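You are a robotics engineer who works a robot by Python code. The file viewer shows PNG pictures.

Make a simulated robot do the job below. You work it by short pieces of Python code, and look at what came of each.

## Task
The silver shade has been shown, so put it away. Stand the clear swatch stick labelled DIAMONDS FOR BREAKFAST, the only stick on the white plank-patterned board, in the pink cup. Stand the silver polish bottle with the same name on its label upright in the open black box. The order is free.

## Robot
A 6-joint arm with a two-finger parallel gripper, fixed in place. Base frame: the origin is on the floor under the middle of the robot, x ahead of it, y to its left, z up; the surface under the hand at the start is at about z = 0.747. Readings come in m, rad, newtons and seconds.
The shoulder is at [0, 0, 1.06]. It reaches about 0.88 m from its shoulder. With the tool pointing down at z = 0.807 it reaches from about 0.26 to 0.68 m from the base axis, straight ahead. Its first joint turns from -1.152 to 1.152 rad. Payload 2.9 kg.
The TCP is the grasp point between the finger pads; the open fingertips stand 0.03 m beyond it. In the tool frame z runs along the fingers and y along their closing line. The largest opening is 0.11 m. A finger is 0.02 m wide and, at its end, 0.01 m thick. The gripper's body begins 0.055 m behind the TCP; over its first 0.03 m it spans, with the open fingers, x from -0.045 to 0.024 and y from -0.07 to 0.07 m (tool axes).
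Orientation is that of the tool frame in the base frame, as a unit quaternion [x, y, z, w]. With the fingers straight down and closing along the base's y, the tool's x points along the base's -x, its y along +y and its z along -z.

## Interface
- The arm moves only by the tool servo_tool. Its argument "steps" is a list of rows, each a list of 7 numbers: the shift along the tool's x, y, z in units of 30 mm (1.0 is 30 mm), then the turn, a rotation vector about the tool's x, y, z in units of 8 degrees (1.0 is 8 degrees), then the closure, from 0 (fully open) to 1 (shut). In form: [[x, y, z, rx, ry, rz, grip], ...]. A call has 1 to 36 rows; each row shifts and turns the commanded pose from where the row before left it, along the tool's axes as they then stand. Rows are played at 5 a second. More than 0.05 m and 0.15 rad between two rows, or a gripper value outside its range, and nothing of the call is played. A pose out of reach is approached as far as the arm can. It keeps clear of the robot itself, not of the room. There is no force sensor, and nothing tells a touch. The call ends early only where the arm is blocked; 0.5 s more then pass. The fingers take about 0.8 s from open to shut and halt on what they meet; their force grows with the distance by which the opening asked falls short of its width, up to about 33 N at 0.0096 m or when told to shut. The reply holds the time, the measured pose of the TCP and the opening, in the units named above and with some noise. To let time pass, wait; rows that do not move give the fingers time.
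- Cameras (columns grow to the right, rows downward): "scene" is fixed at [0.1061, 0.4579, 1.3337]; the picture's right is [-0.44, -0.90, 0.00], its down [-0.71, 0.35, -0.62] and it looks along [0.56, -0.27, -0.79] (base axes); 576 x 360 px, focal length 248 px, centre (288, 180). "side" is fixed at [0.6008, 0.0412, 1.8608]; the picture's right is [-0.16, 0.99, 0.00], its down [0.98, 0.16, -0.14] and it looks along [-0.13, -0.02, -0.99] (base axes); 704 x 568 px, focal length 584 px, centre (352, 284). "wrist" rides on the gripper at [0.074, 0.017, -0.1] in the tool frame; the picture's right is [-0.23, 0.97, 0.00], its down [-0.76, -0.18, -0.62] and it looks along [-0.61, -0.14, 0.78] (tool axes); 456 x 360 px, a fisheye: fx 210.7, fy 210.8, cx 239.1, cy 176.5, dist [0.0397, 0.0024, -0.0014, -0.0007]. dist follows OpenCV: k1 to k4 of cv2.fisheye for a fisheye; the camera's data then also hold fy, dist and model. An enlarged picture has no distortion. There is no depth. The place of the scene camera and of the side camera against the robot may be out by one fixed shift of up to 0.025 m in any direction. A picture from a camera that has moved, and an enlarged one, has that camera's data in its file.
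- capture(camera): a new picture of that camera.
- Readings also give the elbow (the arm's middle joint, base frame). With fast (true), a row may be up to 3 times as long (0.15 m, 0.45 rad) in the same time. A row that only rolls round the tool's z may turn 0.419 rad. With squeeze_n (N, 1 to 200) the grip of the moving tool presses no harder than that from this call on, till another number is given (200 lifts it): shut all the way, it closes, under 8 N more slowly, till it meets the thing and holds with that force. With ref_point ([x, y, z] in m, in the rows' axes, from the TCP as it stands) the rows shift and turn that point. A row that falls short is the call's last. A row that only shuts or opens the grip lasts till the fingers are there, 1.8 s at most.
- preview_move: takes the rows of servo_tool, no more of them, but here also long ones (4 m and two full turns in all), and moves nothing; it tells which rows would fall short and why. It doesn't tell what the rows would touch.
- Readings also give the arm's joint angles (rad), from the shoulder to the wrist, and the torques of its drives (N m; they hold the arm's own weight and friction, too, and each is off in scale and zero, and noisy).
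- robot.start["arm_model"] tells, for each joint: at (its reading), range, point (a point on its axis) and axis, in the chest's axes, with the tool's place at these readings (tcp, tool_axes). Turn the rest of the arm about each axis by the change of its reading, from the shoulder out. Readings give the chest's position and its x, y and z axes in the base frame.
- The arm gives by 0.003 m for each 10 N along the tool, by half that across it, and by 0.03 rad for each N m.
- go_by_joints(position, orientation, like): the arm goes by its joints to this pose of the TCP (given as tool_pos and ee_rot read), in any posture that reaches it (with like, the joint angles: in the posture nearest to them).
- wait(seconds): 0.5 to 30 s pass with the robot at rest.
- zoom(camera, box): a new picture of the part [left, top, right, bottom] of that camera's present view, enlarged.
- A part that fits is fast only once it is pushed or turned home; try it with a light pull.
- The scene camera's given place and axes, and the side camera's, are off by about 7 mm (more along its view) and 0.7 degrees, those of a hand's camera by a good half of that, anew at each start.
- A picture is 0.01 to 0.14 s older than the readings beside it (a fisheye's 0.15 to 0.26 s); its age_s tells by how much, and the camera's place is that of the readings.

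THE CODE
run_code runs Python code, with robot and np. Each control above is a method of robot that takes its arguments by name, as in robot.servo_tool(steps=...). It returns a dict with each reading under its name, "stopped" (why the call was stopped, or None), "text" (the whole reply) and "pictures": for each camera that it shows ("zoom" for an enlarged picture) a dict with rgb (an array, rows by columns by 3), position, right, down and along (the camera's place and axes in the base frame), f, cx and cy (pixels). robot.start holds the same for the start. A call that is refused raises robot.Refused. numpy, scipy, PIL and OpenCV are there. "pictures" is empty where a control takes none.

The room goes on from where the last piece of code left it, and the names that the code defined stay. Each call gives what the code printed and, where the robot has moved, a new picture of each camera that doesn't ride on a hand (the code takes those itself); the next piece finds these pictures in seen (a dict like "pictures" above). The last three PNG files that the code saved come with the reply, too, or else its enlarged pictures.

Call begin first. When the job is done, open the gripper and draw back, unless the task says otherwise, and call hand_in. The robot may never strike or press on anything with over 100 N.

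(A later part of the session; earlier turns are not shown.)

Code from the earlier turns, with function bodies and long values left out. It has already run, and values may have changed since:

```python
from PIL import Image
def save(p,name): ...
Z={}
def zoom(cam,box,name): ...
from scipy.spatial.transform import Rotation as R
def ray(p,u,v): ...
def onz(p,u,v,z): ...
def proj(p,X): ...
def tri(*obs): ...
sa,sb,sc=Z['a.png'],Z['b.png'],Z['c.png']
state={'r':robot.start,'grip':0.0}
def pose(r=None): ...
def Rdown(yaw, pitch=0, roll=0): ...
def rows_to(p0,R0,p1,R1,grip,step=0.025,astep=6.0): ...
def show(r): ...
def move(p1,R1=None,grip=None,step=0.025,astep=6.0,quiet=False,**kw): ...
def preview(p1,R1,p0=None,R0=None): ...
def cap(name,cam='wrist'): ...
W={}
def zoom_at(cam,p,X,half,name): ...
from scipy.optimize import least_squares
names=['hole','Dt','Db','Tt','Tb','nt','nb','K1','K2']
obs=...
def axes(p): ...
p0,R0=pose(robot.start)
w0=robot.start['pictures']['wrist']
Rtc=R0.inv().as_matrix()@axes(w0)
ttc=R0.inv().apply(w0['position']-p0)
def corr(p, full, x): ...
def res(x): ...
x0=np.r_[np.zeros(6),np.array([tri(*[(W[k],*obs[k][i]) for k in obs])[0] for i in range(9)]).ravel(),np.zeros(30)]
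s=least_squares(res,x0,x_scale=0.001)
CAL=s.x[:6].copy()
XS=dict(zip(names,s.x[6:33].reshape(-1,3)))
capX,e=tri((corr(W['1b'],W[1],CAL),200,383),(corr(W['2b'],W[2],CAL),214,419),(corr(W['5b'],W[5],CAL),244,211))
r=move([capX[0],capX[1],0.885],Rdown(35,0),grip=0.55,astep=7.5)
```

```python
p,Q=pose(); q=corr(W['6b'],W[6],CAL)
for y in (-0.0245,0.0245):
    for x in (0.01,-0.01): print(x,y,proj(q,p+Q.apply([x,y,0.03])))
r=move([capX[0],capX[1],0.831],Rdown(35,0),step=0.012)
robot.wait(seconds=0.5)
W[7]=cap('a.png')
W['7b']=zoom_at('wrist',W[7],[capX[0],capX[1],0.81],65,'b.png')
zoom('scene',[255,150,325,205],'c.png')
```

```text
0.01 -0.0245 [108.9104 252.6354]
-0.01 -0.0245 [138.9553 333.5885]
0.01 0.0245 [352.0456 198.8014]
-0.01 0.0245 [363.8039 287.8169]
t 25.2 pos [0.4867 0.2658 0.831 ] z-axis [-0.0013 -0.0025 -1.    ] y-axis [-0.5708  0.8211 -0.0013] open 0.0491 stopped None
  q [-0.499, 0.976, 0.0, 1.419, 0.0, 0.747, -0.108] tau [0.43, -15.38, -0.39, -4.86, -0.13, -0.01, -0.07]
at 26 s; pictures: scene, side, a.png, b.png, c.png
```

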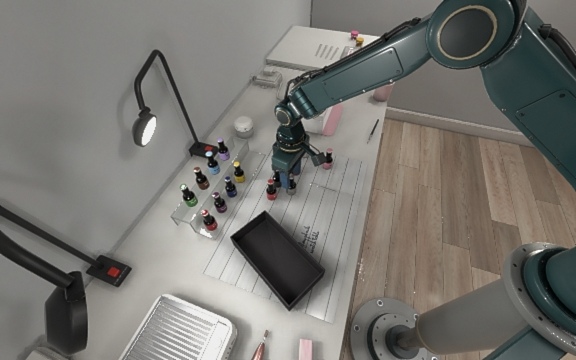

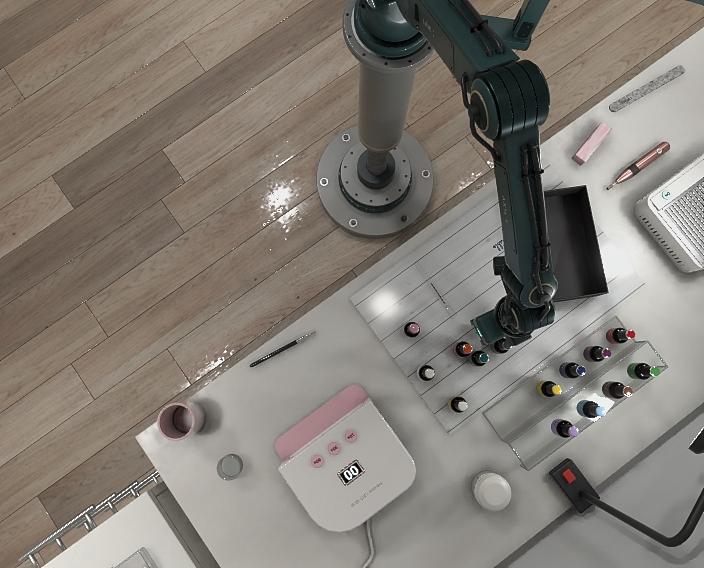

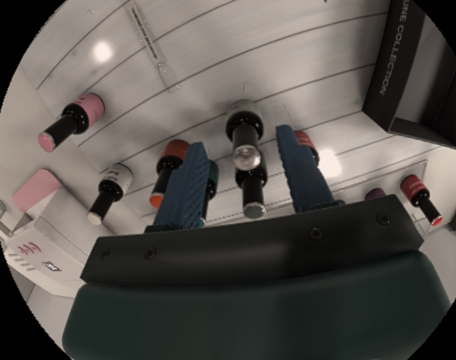

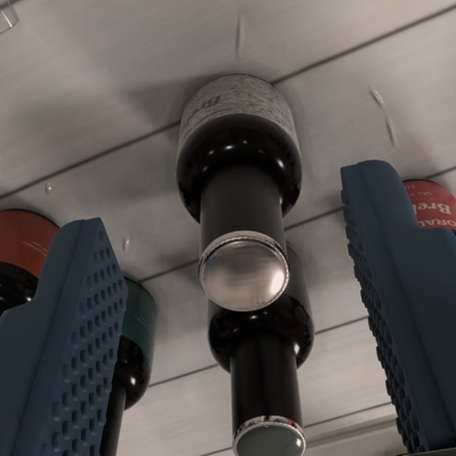

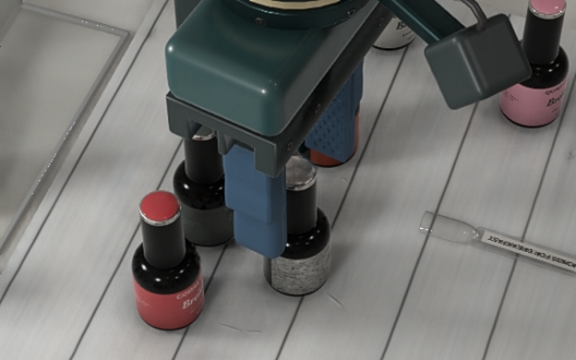

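```python
reads={1:[0.3904,0.2016,0.8999],2:[0.4488,0.1686,0.8856],3:[0.4189,0.1997,0.8854],4:[0.432,0.2203,0.8835],5:[0.4398,0.1777,0.8871],6:[0.4812,0.2647,0.8859],7:[0.4867,0.2658,0.831]}
for k,v in reads.items():
    Rt=axes(W[k])@Rtc.T
    print(k,Rt.T@(W[k]['position']-np.array(v)))
am=robot.start['arm_model']
def fk(qs):
    Rm=R.identity(); t=np.zeros(3)
    for i in range(7):
        ax=np.array(am['axis'][i]); 
        if np.linalg.norm(ax)<0.5: continue
        pt=np.array(am['point'][i]); Ri=R.from_rotvec(ax/np.linalg.norm(ax)*(qs[i]-am['at'][i]))
        t=t+Rm.apply(pt-Ri.apply(pt)); Rm=Rm*Ri
    return Rm.apply(am['tcp'])+t+np.array([0,0,1.06]), Rm*R.from_matrix(np.array(am['tool_axes']).T)
for k,qs in {1:[-0.459,0.579,0.0,2.021,-0.028,0.403,-0.141],2:[-0.258,0.695,0.0,1.854,-0.199,0.475,-0.948],3:[-0.445,0.698,0.0,1.817,0.0,0.63,0.798],4:[-0.469,0.737,0.0,1.737,-0.003,0.674,1.866],5:[-0.386,0.712,0.0,1.777,0.0,0.653,2.773],6:[-0.503,0.869,0.0,1.436,0.0,0.838,-0.11],7:[-0.499,0.976,0.0,1.419,0.0,0.747,-0.108]}.items():
    print(k,fk(qs)[0]-reads[k])
print(proj(corr(W['7b'],W[7],CAL),capX))
```

```text
1 [ 0.0727  0.0153 -0.1004]
2 [ 0.0729  0.016  -0.0993]
3 [ 0.0726  0.0182 -0.1007]
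4 [ 0.0732  0.0181 -0.1027]
5 [ 0.0744  0.017  -0.1012]
6 [ 0.0719  0.0157 -0.1007]
7 [ 0.0742  0.0173 -0.1008]
1 [ 0.0002 -0.0009 -0.0005]
2 [ 0.0005 -0.0012 -0.0011]
3 [ 0.0004  0.0003 -0.0001]
4 [-0.0009 -0.0012  0.0002]
5 [0.0002 0.001  0.    ]
6 [ 0.0012  0.0007 -0.    ]
7 [-0.0002 -0.0007 -0.0002]
[238.4203 276.4767]
at 26 s; pictures: none, as the robot has not moved
```

```python
def rel(d,rot=(0,0,0),grip=None,n=1,frame='base',quiet=False,**kw):
    p,Q=pose()
    if grip is None: grip=state['grip']
    state['grip']=grip
    d=np.array(d,float)
    if frame=='base': d=Q.inv().apply(d)
    row=list(map(float,np.r_[d/n/0.03,np.array(rot)/n/8,grip]))
    r=robot.servo_tool(steps=[row]*n,**kw); state['r']=r
    if not quiet: show(r); print('  fk',fk(r['joint angles'])[0])
    return r
rel([0.003,0.0005,0],frame='tool',n=2)
rel([0,0,0],grip=0.75)
rel([0,0,0],grip=1.0,squeeze_n=15)
r=robot.wait(seconds=0.7); state['r']=r; show(r)
W[8]=cap('a.png')
W['8b']=zoom_at('wrist',W[8],[capX[0],capX[1],0.81],65,'b.png')
zoom('scene',[255,150,325,205],'c.png')
```

```text
t 26.5 pos [0.4824 0.2647 0.8292] z-axis [-0.0013 -0.0025 -1.    ] y-axis [-0.5708  0.8211 -0.0013] open 0.0491 stopped None
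  q [-0.503, 0.969, 0.0, 1.436, 0.0, 0.738, -0.106] tau [0.15, -16.42, -0.25, -4.67, -0.1, 0.03, 0.01]
  fk [0.4823 0.2653 0.8307]
t 27.3 pos [0.4826 0.2645 0.8295] z-axis [ 0.0033  0.0094 -0.9999] y-axis [-0.5692  0.8222  0.0059] open 0.0272 stopped None
  q [-0.499, 0.965, 0.0, 1.443, -0.005, 0.726, -0.105] tau [-0.04, -15.2, -0.67, -5.07, -0.13, 0.12, -0.01]
  fk [0.4832 0.2645 0.8313]
t 28.5 pos [0.4826 0.2645 0.8295] z-axis [ 0.0033  0.0094 -0.9999] y-axis [-0.5692  0.8222  0.0059] open 0.0165 stopped None
  q [-0.499, 0.965, 0.0, 1.443, -0.007, 0.726, -0.105] tau [0.26, -15.86, -0.15, -5.13, -0.15, 0.11, -0.01]
  fk [0.483  0.2649 0.8313]
t 29.2 pos [0.4826 0.2645 0.8295] z-axis [ 0.0033  0.0094 -0.9999] y-axis [-0.5692  0.8222  0.0059] open 0.0165 stopped None
  q [-0.499, 0.965, 0.0, 1.443, -0.007, 0.726, -0.105] tau [0.04, -15.66, -0.43, -5.08, -0.15, 0.08, -0.04]
at 29 s; pictures: scene, side, a.png, b.png, c.png
```

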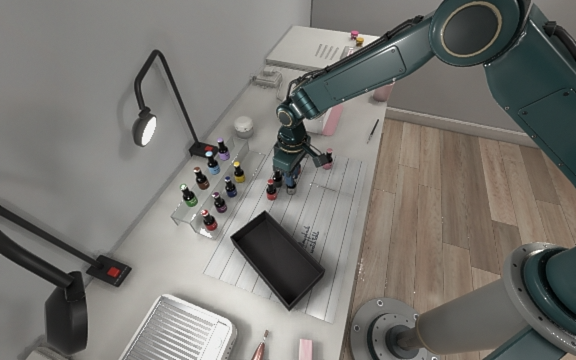

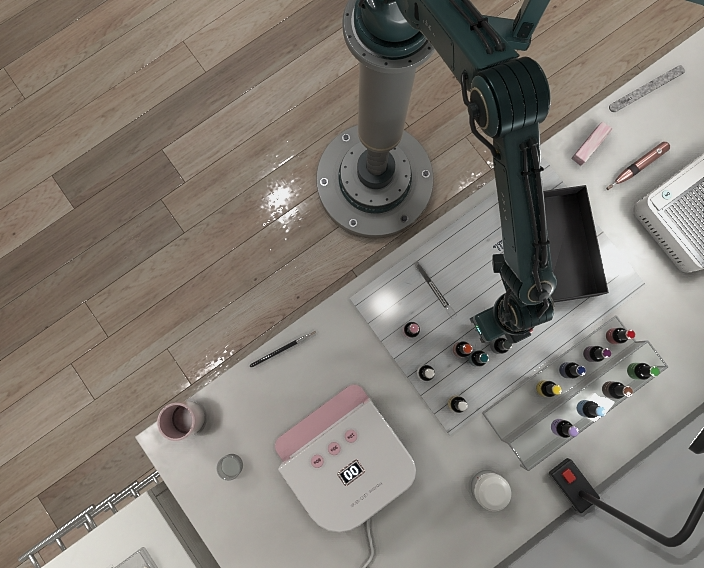

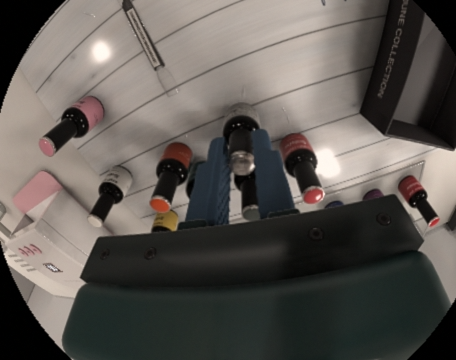

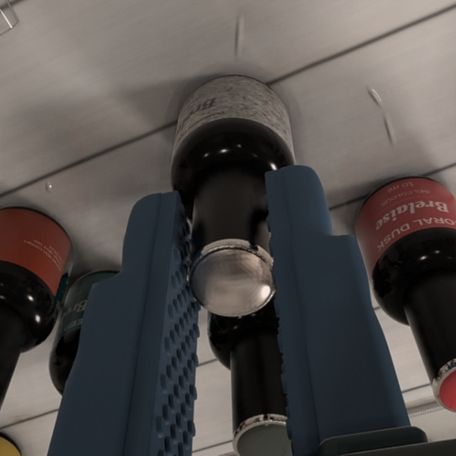

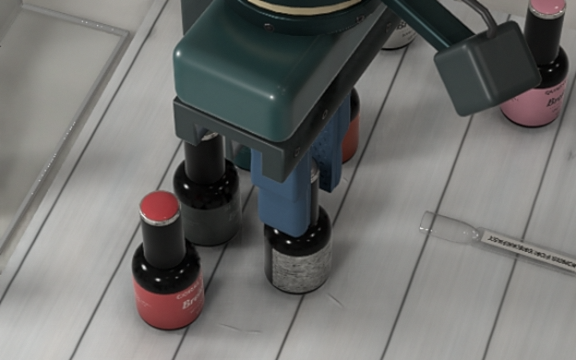

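```python
zpick=fk(state['r']['joint angles'])[0][2]; Qpick=pose()[1]
rel([0,0,0.02],n=4)
rel([0,0,0.085],n=6)
robot.wait(seconds=0.5)
W[9]=cap('a.png')
W['9b']=zoom('wrist',[178,85,308,215],'b.png')
zoom('scene',[245,130,345,210],'c.png')
```

```text
t 30.4 pos [0.4825 0.2634 0.8517] z-axis [ 0.002   0.0069 -1.    ] y-axis [-0.5708  0.8211  0.0045] open 0.0165 stopped None
  q [-0.499, 0.927, 0.0, 1.447, -0.007, 0.763, -0.105] tau [0.13, -16.08, -0.54, -5.11, -0.17, 0.12, -0.02]
  fk [0.4824 0.2645 0.8512]
t 32.0 pos [0.4839 0.2662 0.938 ] z-axis [ 0.0039  0.0075 -1.    ] y-axis [-0.5708  0.8211  0.0039] open 0.0165 stopped None
  q [-0.501, 0.789, 0.0, 1.412, -0.009, 0.935, -0.101] tau [0.17, -14.73, -0.19, -6.18, -0.16, 0.11, 0.0]
  fk [0.4834 0.2665 0.9362]
at 33 s; pictures: scene, side, a.png, b.png, c.png
```

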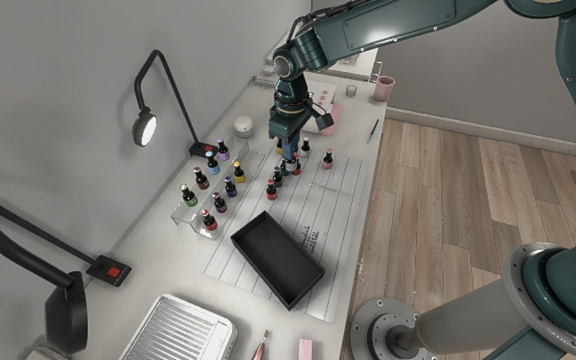

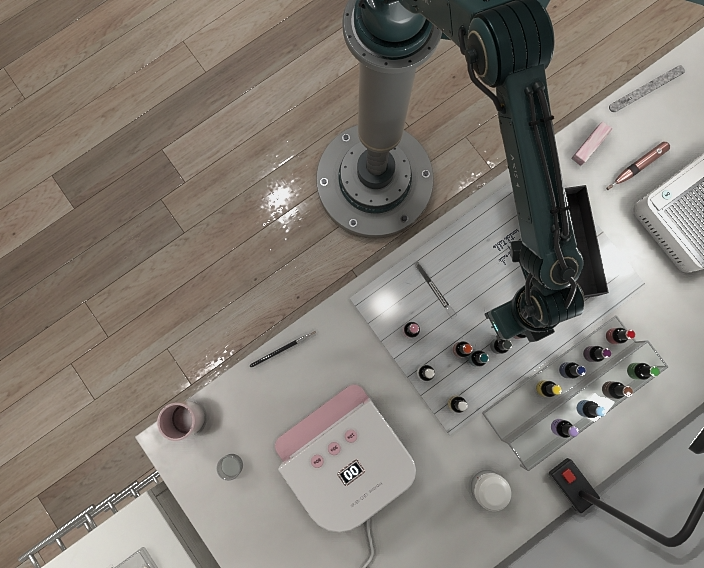

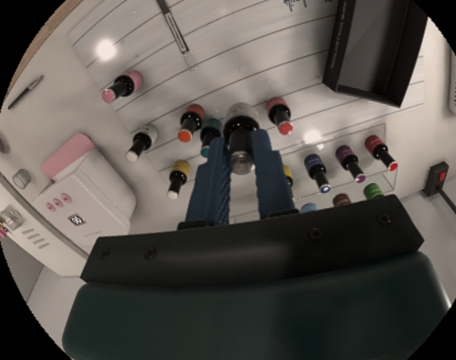

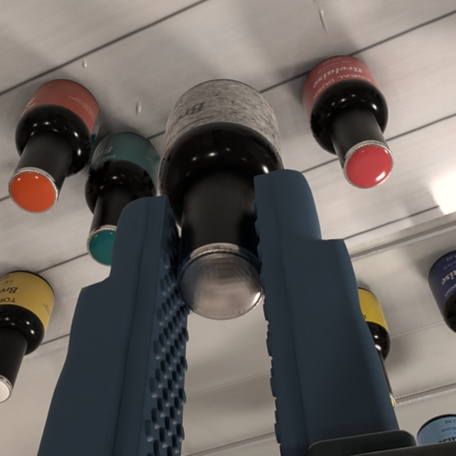

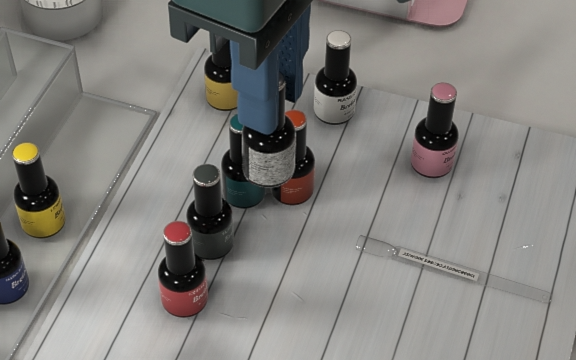

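```python
r=move([0.316,0.382,0.936],Rdown(20,0),step=0.018)
robot.wait(seconds=0.5)
W[10]=cap('a.png')
zoom('scene',[215,170,365,320],'b.png')
zoom('side',[405,255,500,331],'c.png')
```

```text
t 35.3 pos [0.3159 0.3829 0.9338] z-axis [-0.0036 -0.0027 -1.    ] y-axis [-0.3408  0.9401 -0.0013] open 0.0165 stopped None
  q [-0.878, 0.667, 0.0, 1.667, -0.003, 0.812, 0.534] tau [0.63, -14.2, -0.24, -5.22, -0.25, 0.19, 0.02]
at 36 s; pictures: scene, side, a.png, b.png, c.png
```

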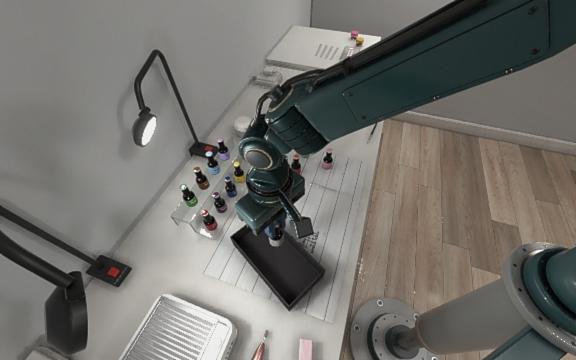

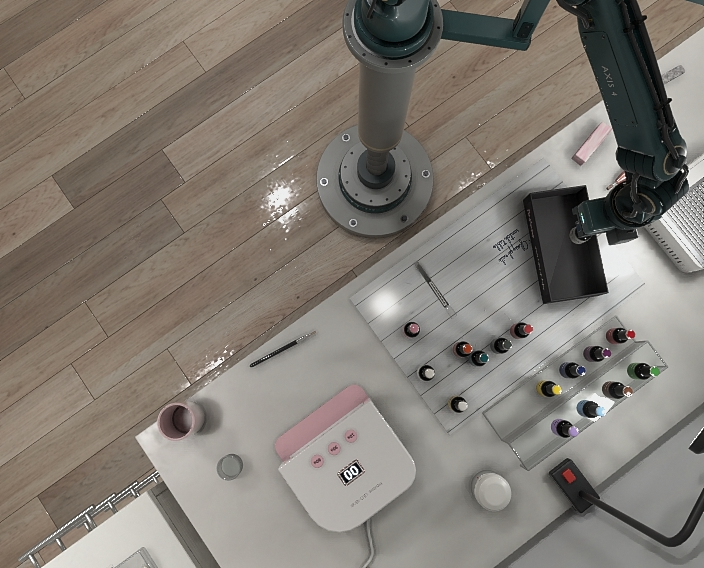

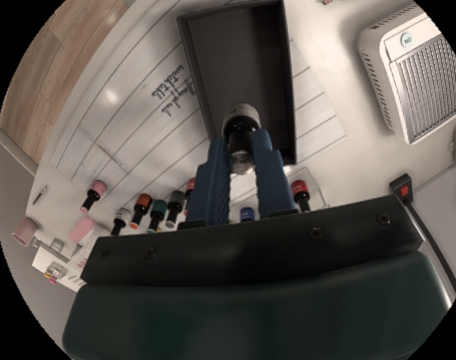

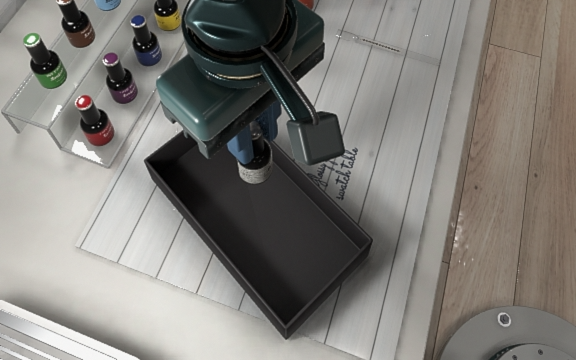

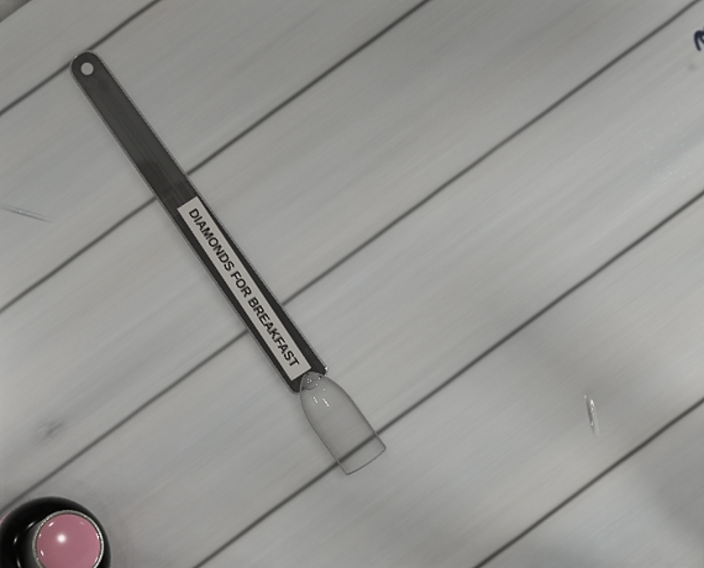

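```python
print(zpick)
r=move([0.316,0.382,0.86],Rdown(20,0),step=0.015)
print(fk(r['joint angles'])[0])
z=fk(r['joint angles'])[0][2]
rel([0,0,zpick+0.010-z],n=4)
robot.wait(seconds=0.5)
W[11]=cap('a.png')
W['11b']=zoom('wrist',[178,85,308,215],'b.png')
zoom('scene',[245,210,325,290],'c.png')
```

```text
0.8313110220155284
t 37.3 pos [0.3157 0.3814 0.8589] z-axis [ 0.001  -0.0059 -1.    ] y-axis [-0.3408  0.9401 -0.0059] open 0.0165 stopped None
  q [-0.883, 0.805, 0.0, 1.695, 0.007, 0.644, 0.531] tau [0.04, -14.28, -0.6, -4.77, -0.14, 0.11, 0.0]
[0.3153 0.3813 0.8593]
t 38.4 pos [0.3171 0.3822 0.8423] z-axis [ 0.0034 -0.0075 -1.    ] y-axis [-0.3407  0.9401 -0.0082] open 0.0165 stopped None
  q [-0.881, 0.843, 0.0, 1.693, 0.007, 0.611, 0.531] tau [-0.42, -14.5, -0.3, -4.61, -0.09, 0.0, 0.05]
  fk [0.3158 0.3803 0.8409]
at 39 s; pictures: scene, side, a.png, b.png, c.png
```

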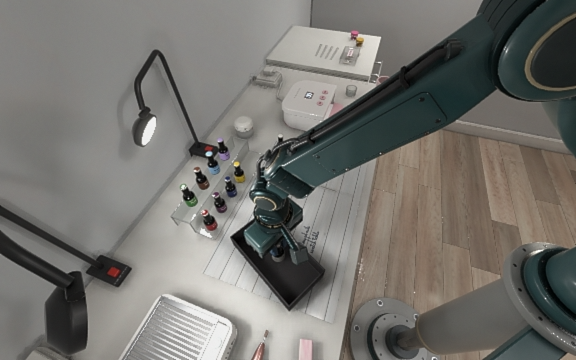

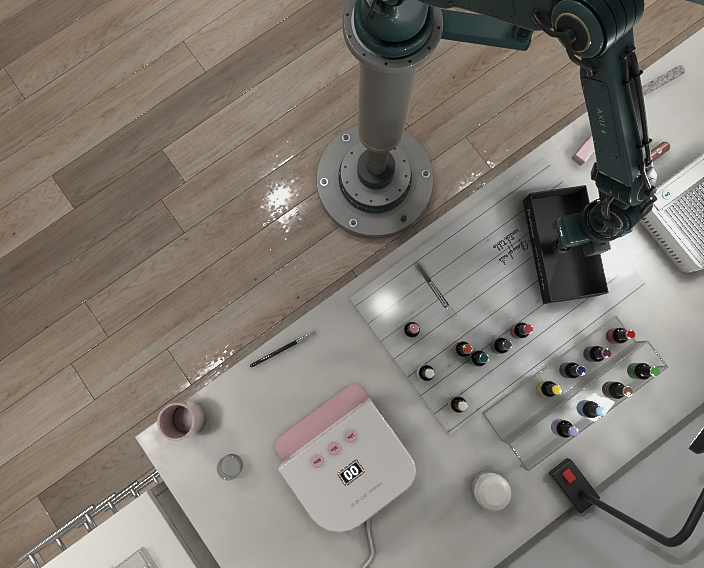

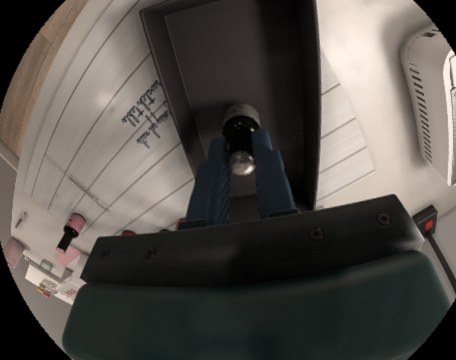

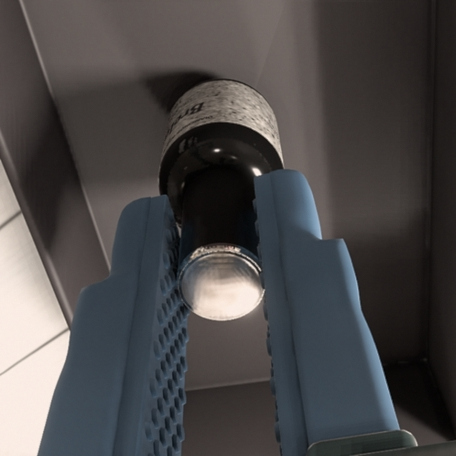

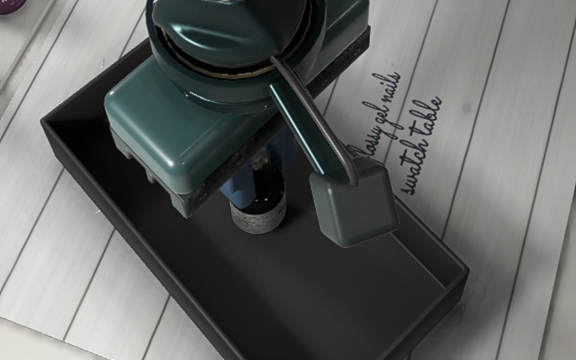

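```python
def tau(n=3):
    T=[]
    for i in range(n):
        r=robot.wait(seconds=0.5); T.append(r['joint torques'])
    state['r']=r
    return np.mean(T,0)
t0=tau(); print(t0)
for i in range(7):
    r=rel([0,0,-0.0015],quiet=True)
    t=tau(2); r=state['r']; z=fk(r['joint angles'])[0]
    print(i,z,r['tool_pos'],r['opening'],t-t0)
    if t[1]-t0[1]>2.2 and t[3]-t0[3]>0.6: break
W[12]=cap('a.png')
W['12b']=zoom('wrist',[178,85,308,215],'b.png')
zoom('scene',[245,210,325,290],'c.png')
```

```text
[  0.2033 -14.4567  -0.2667  -4.37    -0.14     0.09    -0.0333]
0 [0.316  0.3806 0.8399] [0.3158, 0.3815, 0.8398] 0.0165 [-0.1683 -0.0833 -0.1083  0.105   0.     -0.05    0.0033]
1 [0.316  0.3806 0.8385] [0.3163, 0.381, 0.8391] 0.0165 [-0.1333  0.0417  0.0417  0.06    0.025  -0.      0.0083]
2 [0.3165 0.3812 0.8369] [0.3165, 0.3815, 0.8363] 0.0165 [-0.1683 -0.1883  0.0367 -0.01   -0.005   0.005   0.0233]
3 [0.3165 0.3811 0.8354] [0.3161, 0.3807, 0.8347] 0.0165 [-0.1933 -0.1533 -0.1883  0.065  -0.015  -0.015   0.0333]
4 [0.3164 0.3811 0.8344] [0.3161, 0.3807, 0.8344] 0.0165 [ 0.0867  1.1667  0.0167  0.71    0.025  -0.07    0.0383]
5 [0.3164 0.3811 0.8344] [0.3162, 0.3808, 0.8343] 0.0165 [ 0.0417  2.5717 -0.1233  1.05    0.005  -0.085   0.0283]
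at 49 s; pictures: scene, side, a.png, b.png, c.png
```

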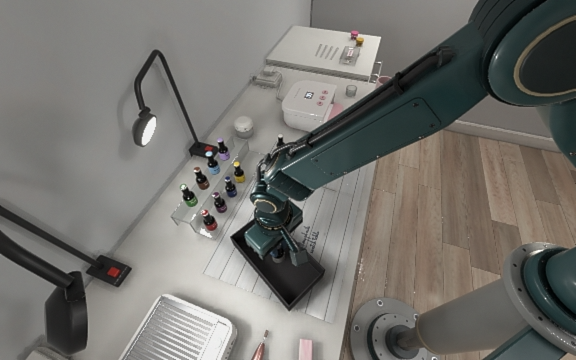

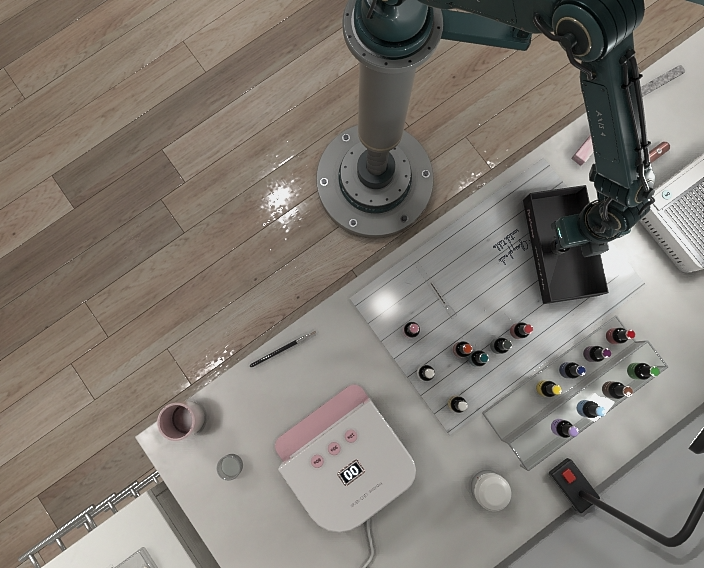

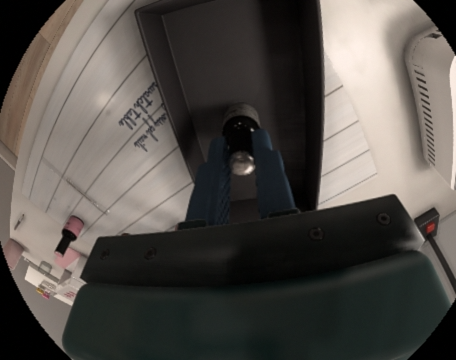

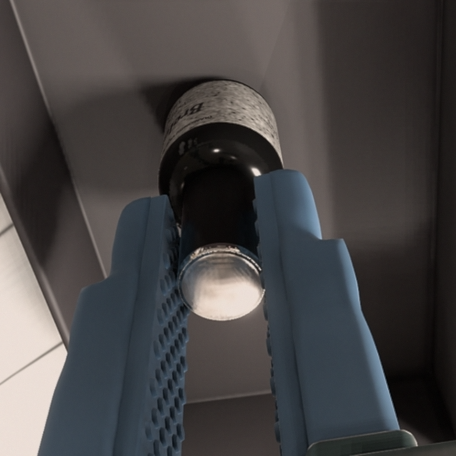

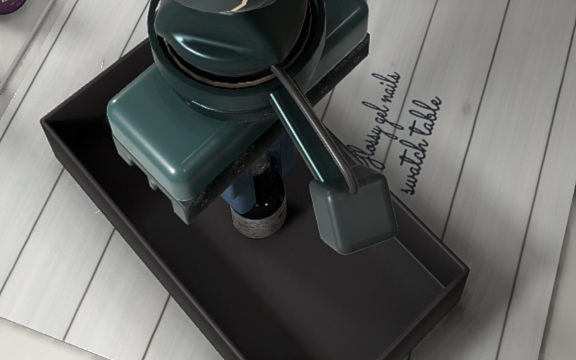

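```python
rel([0,0,0.0015])
rel([0,0,0],grip=0.78)
rel([0,0,0],grip=0.55)
rel([0,0,0.08],n=6)
robot.wait(seconds=0.5)
W[13]=cap('a.png')
W['13b']=zoom('wrist',[178,65,308,195],'b.png')
zoom('scene',[245,210,325,290],'c.png')
```

```text
t 49.7 pos [0.3162 0.3808 0.8344] z-axis [ 0.005  -0.0052 -1.    ] y-axis [-0.3407  0.9401 -0.0066] open 0.0165 stopped None
  q [-0.881, 0.857, 0.0, 1.691, 0.007, 0.595, 0.531] tau [0.07, -13.11, -0.18, -4.03, -0.14, 0.13, 0.0]
  fk [0.3164 0.3811 0.8344]
t 50.5 pos [0.3157 0.3806 0.8338] z-axis [ 0.005  -0.0052 -1.    ] y-axis [-0.3407  0.9401 -0.0066] open 0.0249 stopped None
  q [-0.881, 0.859, 0.0, 1.691, 0.007, 0.593, 0.531] tau [0.31, -13.93, -0.4, -4.41, -0.2, 0.08, -0.04]
  fk [0.3164 0.381  0.8334]
t 51.3 pos [0.3157 0.3806 0.8338] z-axis [ 0.005  -0.0052 -1.    ] y-axis [-0.3407  0.9401 -0.0066] open 0.05 stopped None
  q [-0.881, 0.859, 0.0, 1.691, 0.007, 0.593, 0.531] tau [0.01, -14.46, -0.47, -4.23, -0.16, 0.09, 0.02]
  fk [0.3164 0.381  0.8334]
t 52.9 pos [0.3156 0.3803 0.9145] z-axis [ 0.005  -0.0052 -1.    ] y-axis [-0.3407  0.9401 -0.0066] open 0.05 stopped None
  q [-0.881, 0.7, 0.0, 1.686, 0.009, 0.757, 0.529] tau [0.07, -13.49, -0.42, -4.97, -0.11, 0.12, -0.03]
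  fk [0.3159 0.38   0.9134]
at 53 s; pictures: scene, side, a.png, b.png, c.png
```

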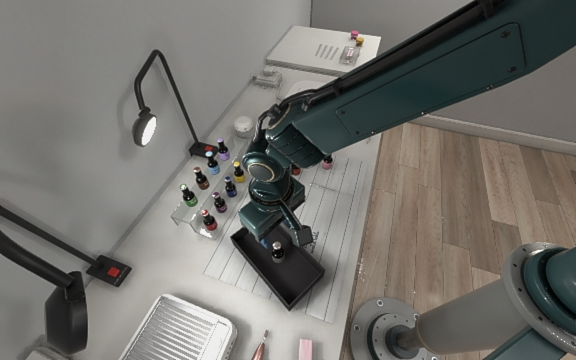

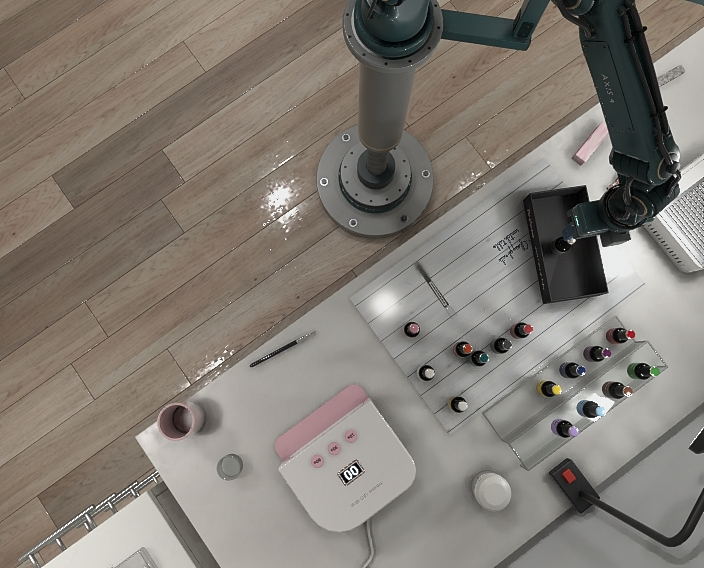

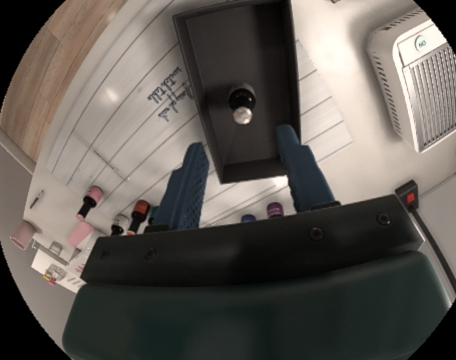

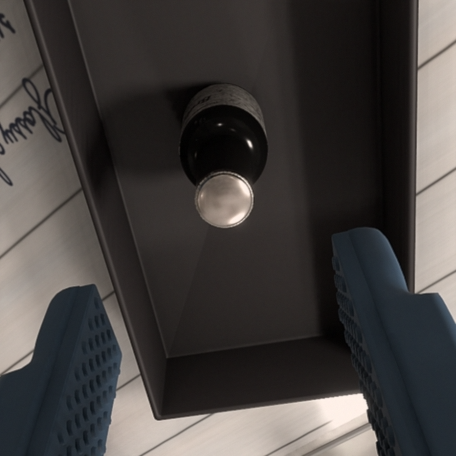

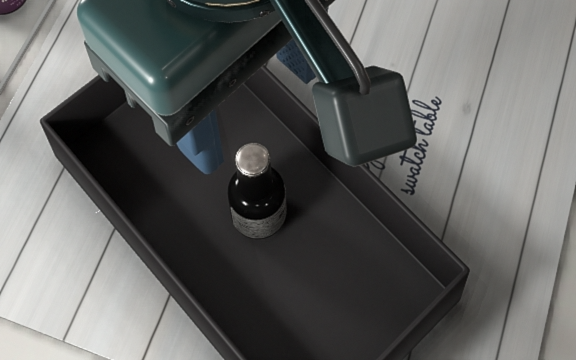

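```python
r=move([0.33,0.36,0.96],Rdown(20,0),quiet=True)
r=move([0.50,0.05,0.98],Rdown(5,10),quiet=True)
print(preview([0.62,-0.16,0.96],Rdown(-25,25)))
r=move([0.62,-0.16,0.96],Rdown(-25,25))
robot.wait(seconds=0.5)
W[14]=cap('a.png')
W['14c']=zoom_at('wrist',W[14],[0.748,-0.258,0.81],50,'b.png')
zoom('scene',[350,65,410,115],'c.png'); SC=Z['c.png']
```

```text
every row is in reach
t 60.2 pos [ 0.6207 -0.1617  0.9614] z-axis [ 0.384  -0.1794 -0.9057] y-axis [0.4239 0.9057 0.0003] open 0.05 stopped None
  q [0.216, 0.801, 0.0, 1.368, 0.108, 0.541, 0.143] tau [-0.33, -15.54, -0.25, -5.84, -0.1, -0.28, -0.05]
at 61 s; pictures: scene, side, a.png, b.png, c.png
```

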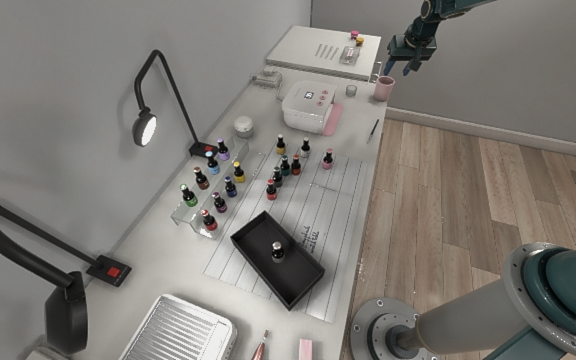

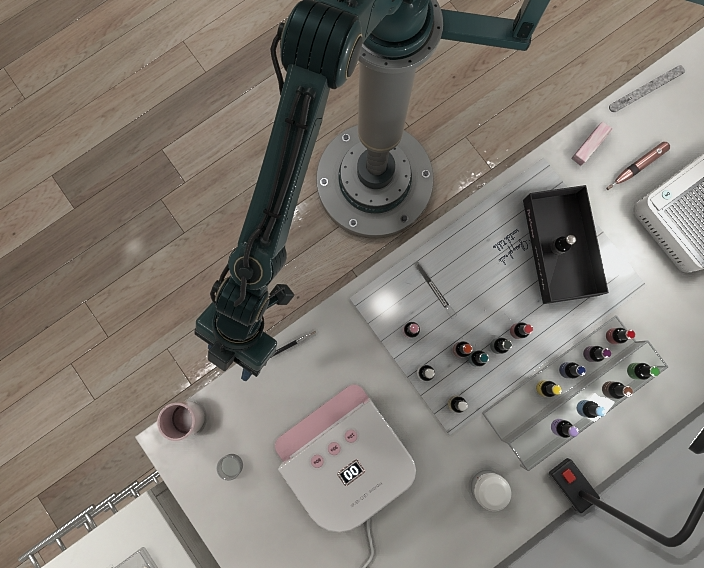

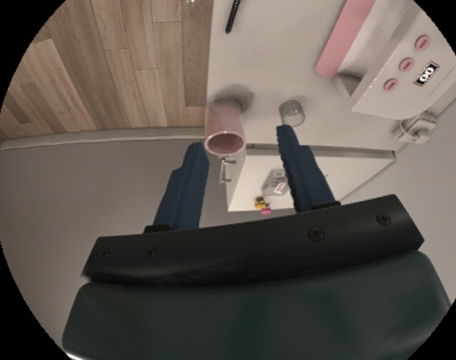

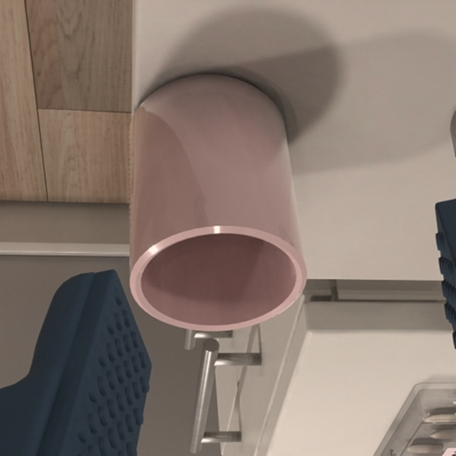

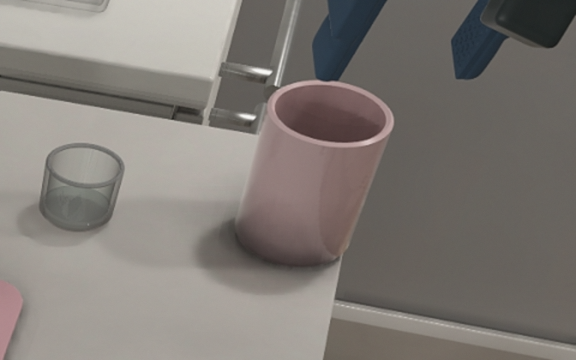

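```python
print(preview([0.67,-0.26,0.92],Rdown(-10,22)))
r=move([0.67,-0.26,0.92],Rdown(-10,22),step=0.018)
robot.wait(seconds=0.5)
W[15]=cap('a.png')
W['15c']=zoom_at('wrist',W[15],[0.748,-0.258,0.81],60,'b.png')
Image.fromarray(W['15c']['rgb']).resize((912,912),Image.LANCZOS).save('b.png')
Image.fromarray(W['14c']['rgb']).resize((912,912),Image.LANCZOS).save('c.png')
```

```text
every row is in reach
t 62.6 pos [ 0.6693 -0.2594  0.9196] z-axis [ 0.3685 -0.0675 -0.9272] y-axis [ 0.1731  0.9849 -0.0029] open 0.05 stopped None
  q [0.403, 1.11, 0.0, 0.848, -0.12, 0.803, -0.126] tau [0.4, -17.73, -0.04, -7.06, -0.27, -0.25, 0.01]
at 63 s; pictures: scene, side, a.png, b.png, c.png
```

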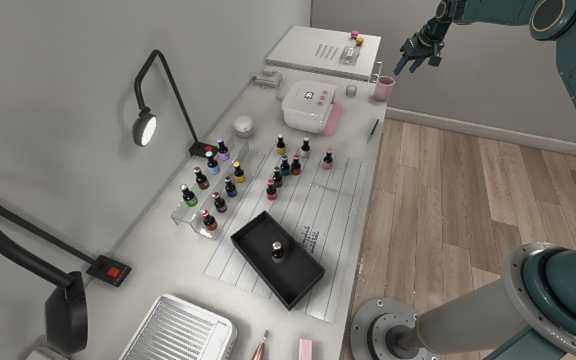

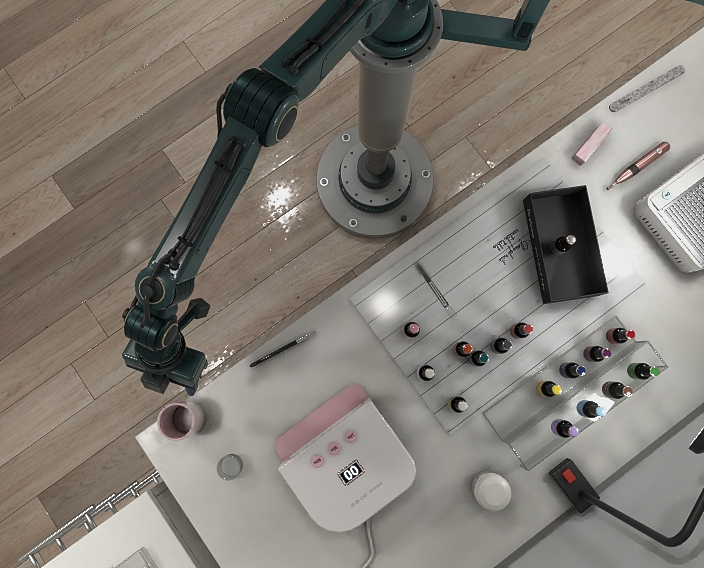

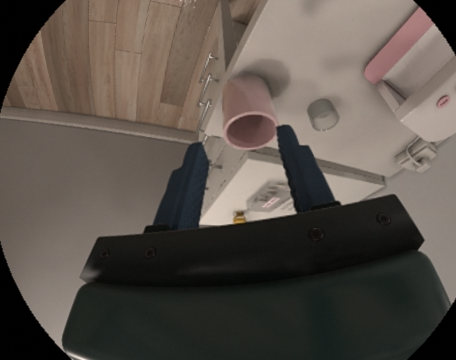

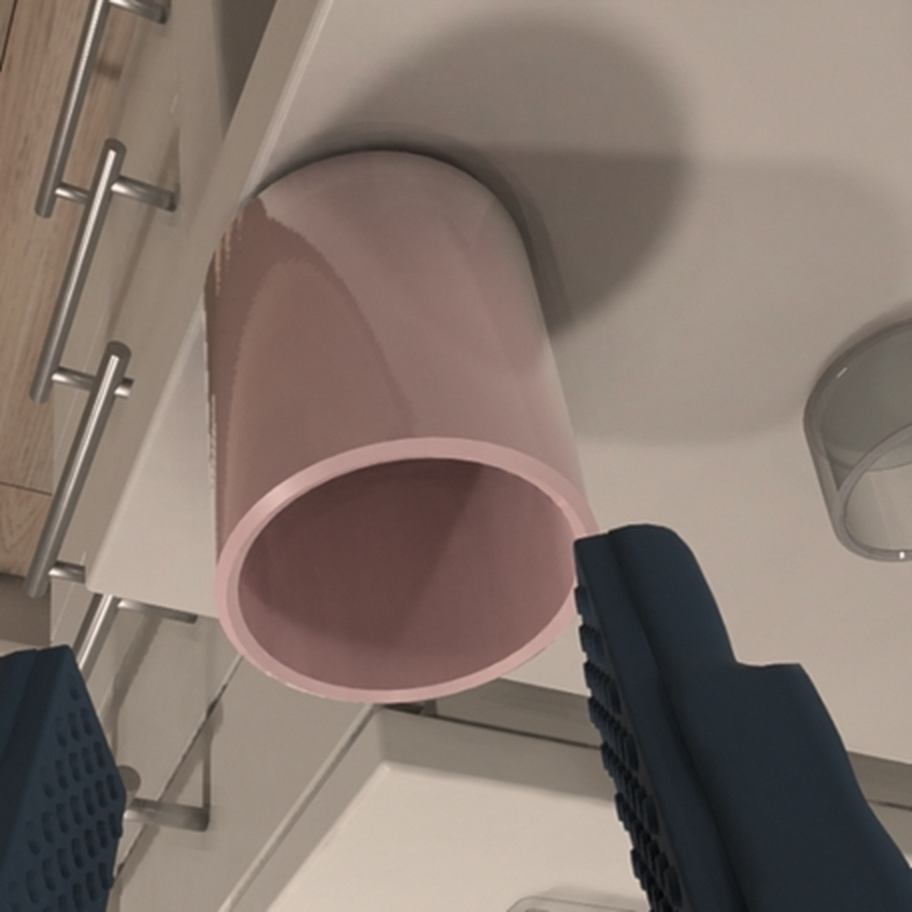

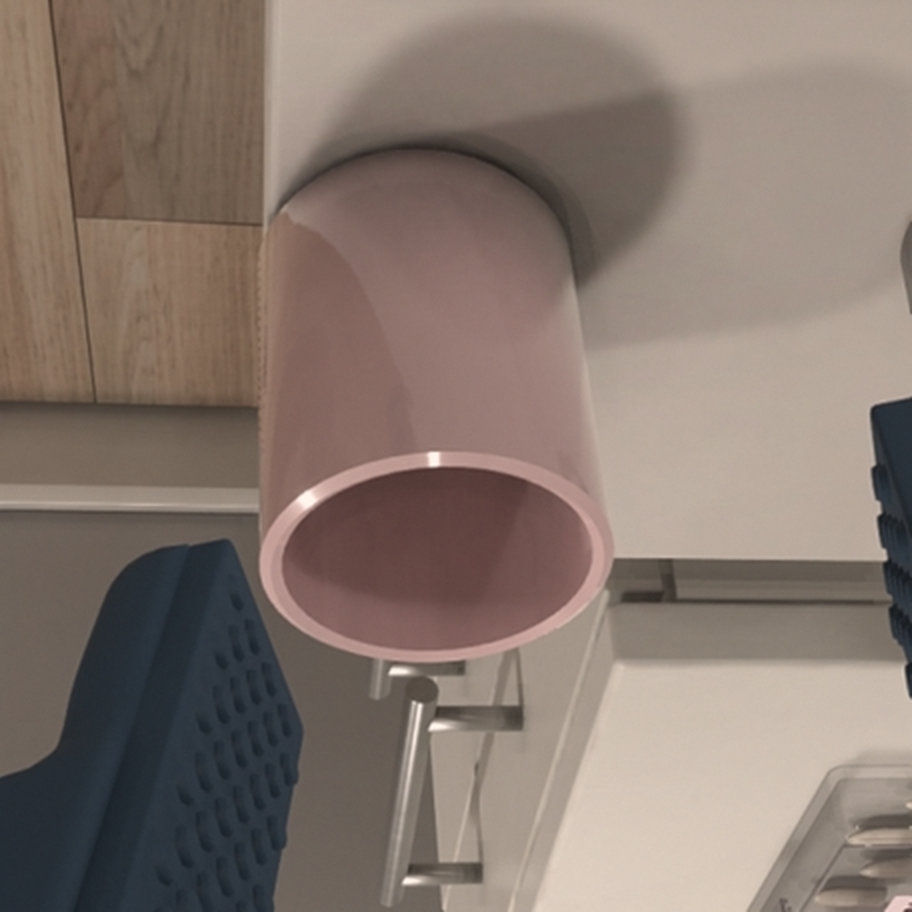

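```python
rim={'15c':np.array([(239,585),(260,525),(330,477),(430,458),(520,478),(570,525),(550,622),(480,668),(370,690),(280,665)])/2,
     '14c':np.array([(282,565),(310,512),(370,478),(440,466),(520,479),(575,513),(593,552),(565,605),(500,638),(420,651),(340,633),(298,602)])/2}
base={'15c':np.array([(260,192),(320,161),(385,150),(450,164),(505,205)])/2,'14c':np.array([(290,203),(350,162),(420,149),(490,164),(550,208)])/2}
def rres(x):
    o=[]
    for k in rim:
        q=corr(W[k],W[int(k[:2])],CAL)
        for uv in rim[k]:
            P=onz(q,*uv,x[2]); o.append(np.hypot(P[0]-x[0],P[1]-x[1])-x[3])
    return np.array(o)
s=least_squares(rres,[0.748,-0.258,0.84,0.027]); print(s.x,np.abs(s.fun).max()); CUP=s.x.copy()
for k in base:
    q=corr(W[k],W[int(k[:2])],CAL)
    for z in (0.747,0.752,0.757): print(k,z,[round(float(np.hypot(*(onz(q,*uv,z)[:2]-CUP[:2]))),4) for uv in base[k]])
print('side',onz(sc,254,215,CUP[2]))
az=np.degrees(np.arctan2(CUP[1],CUP[0]));print(az)
for pit in (90,80,70,60):
    Q=Rdown(az,pit)
    for h in (0.015,0.12):
        tip=np.array([CUP[0],CUP[1],CUP[2]+h]); print(pit,h,preview(tip-Q.apply([0,0,0.03]),Q))
```

```text
[ 0.7506 -0.269   0.8239  0.0293] 0.0015400578944809798
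15c 0.747 [0.0295, 0.0291, 0.0297, 0.0307, 0.0324]
15c 0.752 [0.0323, 0.0324, 0.0329, 0.0331, 0.0334]
15c 0.757 [0.0352, 0.0357, 0.0361, 0.0357, 0.0349]
14c 0.747 [0.0304, 0.0303, 0.0304, 0.0302, 0.0311]
14c 0.752 [0.0332, 0.0345, 0.0348, 0.034, 0.033]
14c 0.757 [0.0364, 0.0387, 0.0393, 0.038, 0.0354]
side [ 0.7486 -0.2442  0.8239]
-19.714406269742504
90 0.015 every row is in reach
90 0.12 every row is in reach
80 0.015 every row is in reach
80 0.12 every row is in reach
70 0.015 every row is in reach
70 0.12 every row is in reach
60 0.015 every row is in reach
60 0.12 every row is in reach
at 63 s; pictures: scene, side
```

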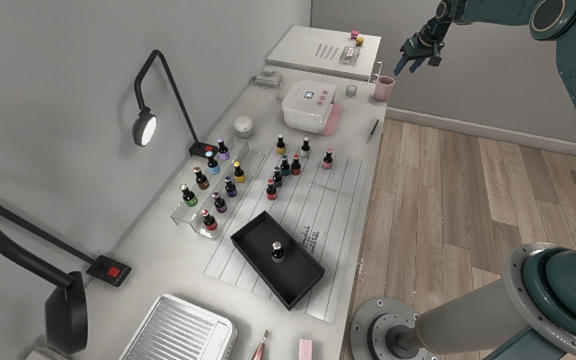

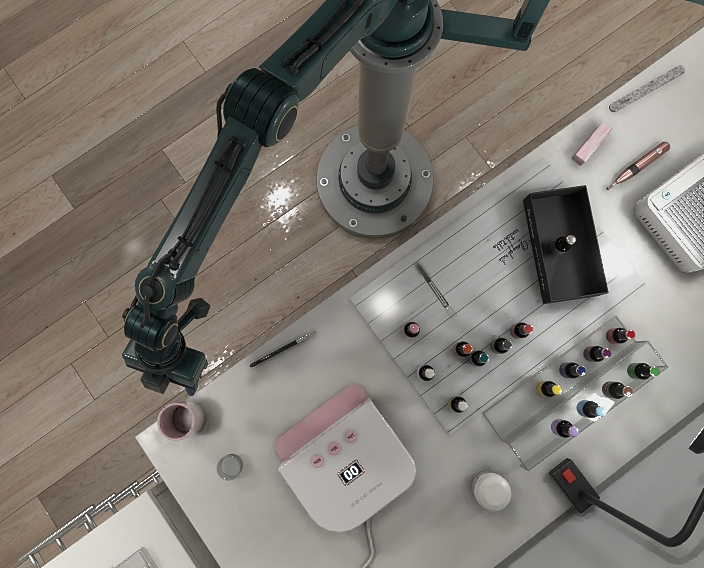

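```python
sdir=(XS['nt']+XS['nb'])/2-XS['hole']; sdir[2]=0; sdir/=np.linalg.norm(sdir); syaw=np.degrees(np.arctan2(sdir[1],sdir[0])); print(syaw)
G=XS['hole']+0.083*sdir; print(G)
r=move([0.60,-0.15,0.96],Rdown(-10,15),quiet=True)
r=move([0.46,0.12,0.93],Rdown(30,0),grip=0.75,quiet=True)
r=move([G[0],G[1],0.87],Rdown(syaw,0),quiet=True)
r=move([G[0],G[1],0.81],Rdown(syaw,0),step=0.015)
print(fk(r['joint angles'])[0])
robot.wait(seconds=0.5)
W[16]=cap('a.png')
W['16s']=zoom('wrist',[160,20,320,180],'b.png')
Image.fromarray(W['16s']['rgb']).resize((912,912),Image.LANCZOS).save('b.png')
zoom('scene',[280,145,360,205],'c.png')
```

```text
43.08866076571779
[0.4516 0.1729 0.7563]
t 70.5 pos [0.4515 0.1743 0.8109] z-axis [-0.0011 -0.0026 -1.    ] y-axis [-0.6829  0.7305 -0.0011] open 0.0274 stopped None
  q [-0.37, 0.888, 0.0, 1.735, 0.003, 0.52, -0.382] tau [0.07, -14.1, -0.34, -4.21, -0.17, 0.1, -0.05]
[0.4507 0.174  0.8109]
at 71 s; pictures: scene, side, a.png, b.png, c.png
```

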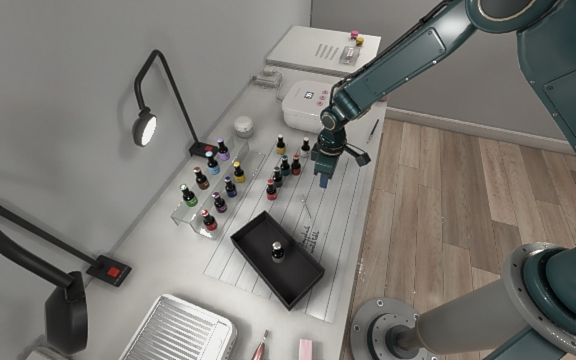

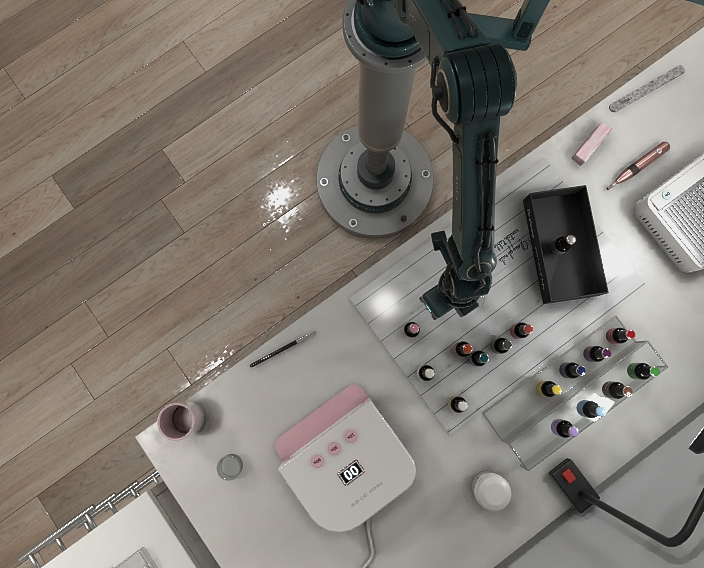

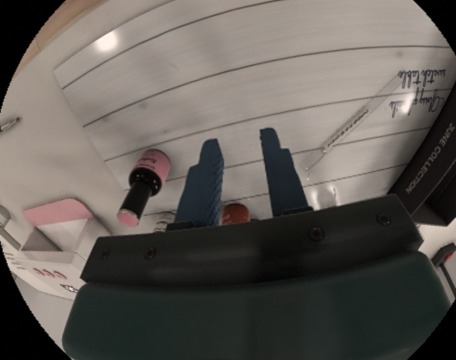

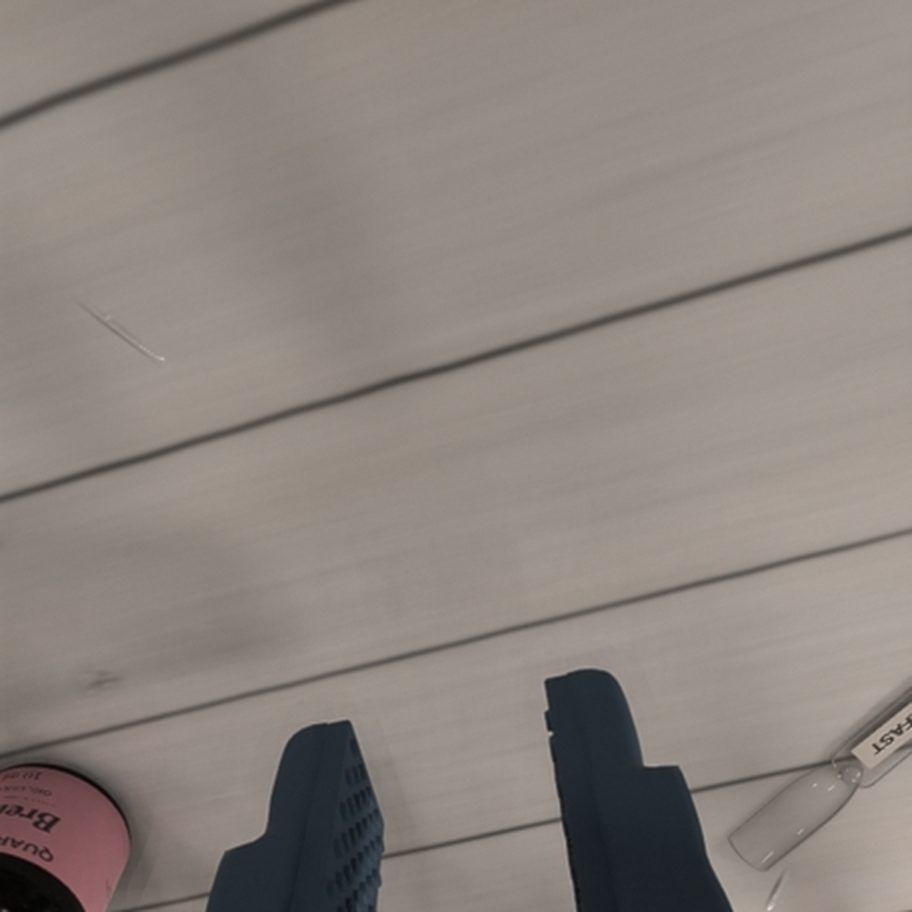

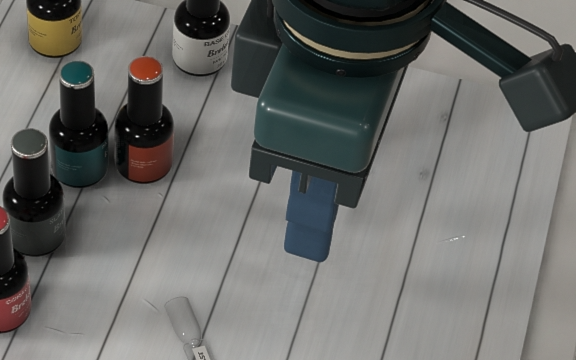

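```python
r=move([G[0],G[1],0.885],Rdown(syaw,0),step=0.015)
r=move([0.40,0.19,0.885],Rdown(60,0),step=0.02)
robot.wait(seconds=1.0)
W[17]=cap('a.png')
zoom('scene',[260,170,360,245],'b.png')
W['17s']=zoom_at('wrist',W[17],[0.40,0.25,0.753],75,'c.png')
Image.fromarray(W['17s']['rgb']).resize((912,912),Image.LANCZOS).save('c.png')
```

```text
t 72.5 pos [0.4512 0.1722 0.8838] z-axis [ 0.0048  0.0041 -1.    ] y-axis [-0.6829  0.7305 -0.0003] open 0.0274 stopped None
  q [-0.363, 0.73, 0.0, 1.751, -0.005, 0.656, -0.386] tau [-0.05, -14.18, -0.34, -4.9, -0.14, 0.14, 0.03]
t 73.6 pos [0.4002 0.1904 0.885 ] z-axis [ 0.0035  0.002  -1.    ] y-axis [-0.8683  0.4961 -0.002 ] open 0.0274 stopped None
  q [-0.445, 0.654, 0.0, 1.911, 0.002, 0.572, -0.607] tau [-0.13, -12.01, -0.3, -3.93, -0.25, 0.05, 0.01]
at 75 s; pictures: scene, side, a.png, b.png, c.png
```

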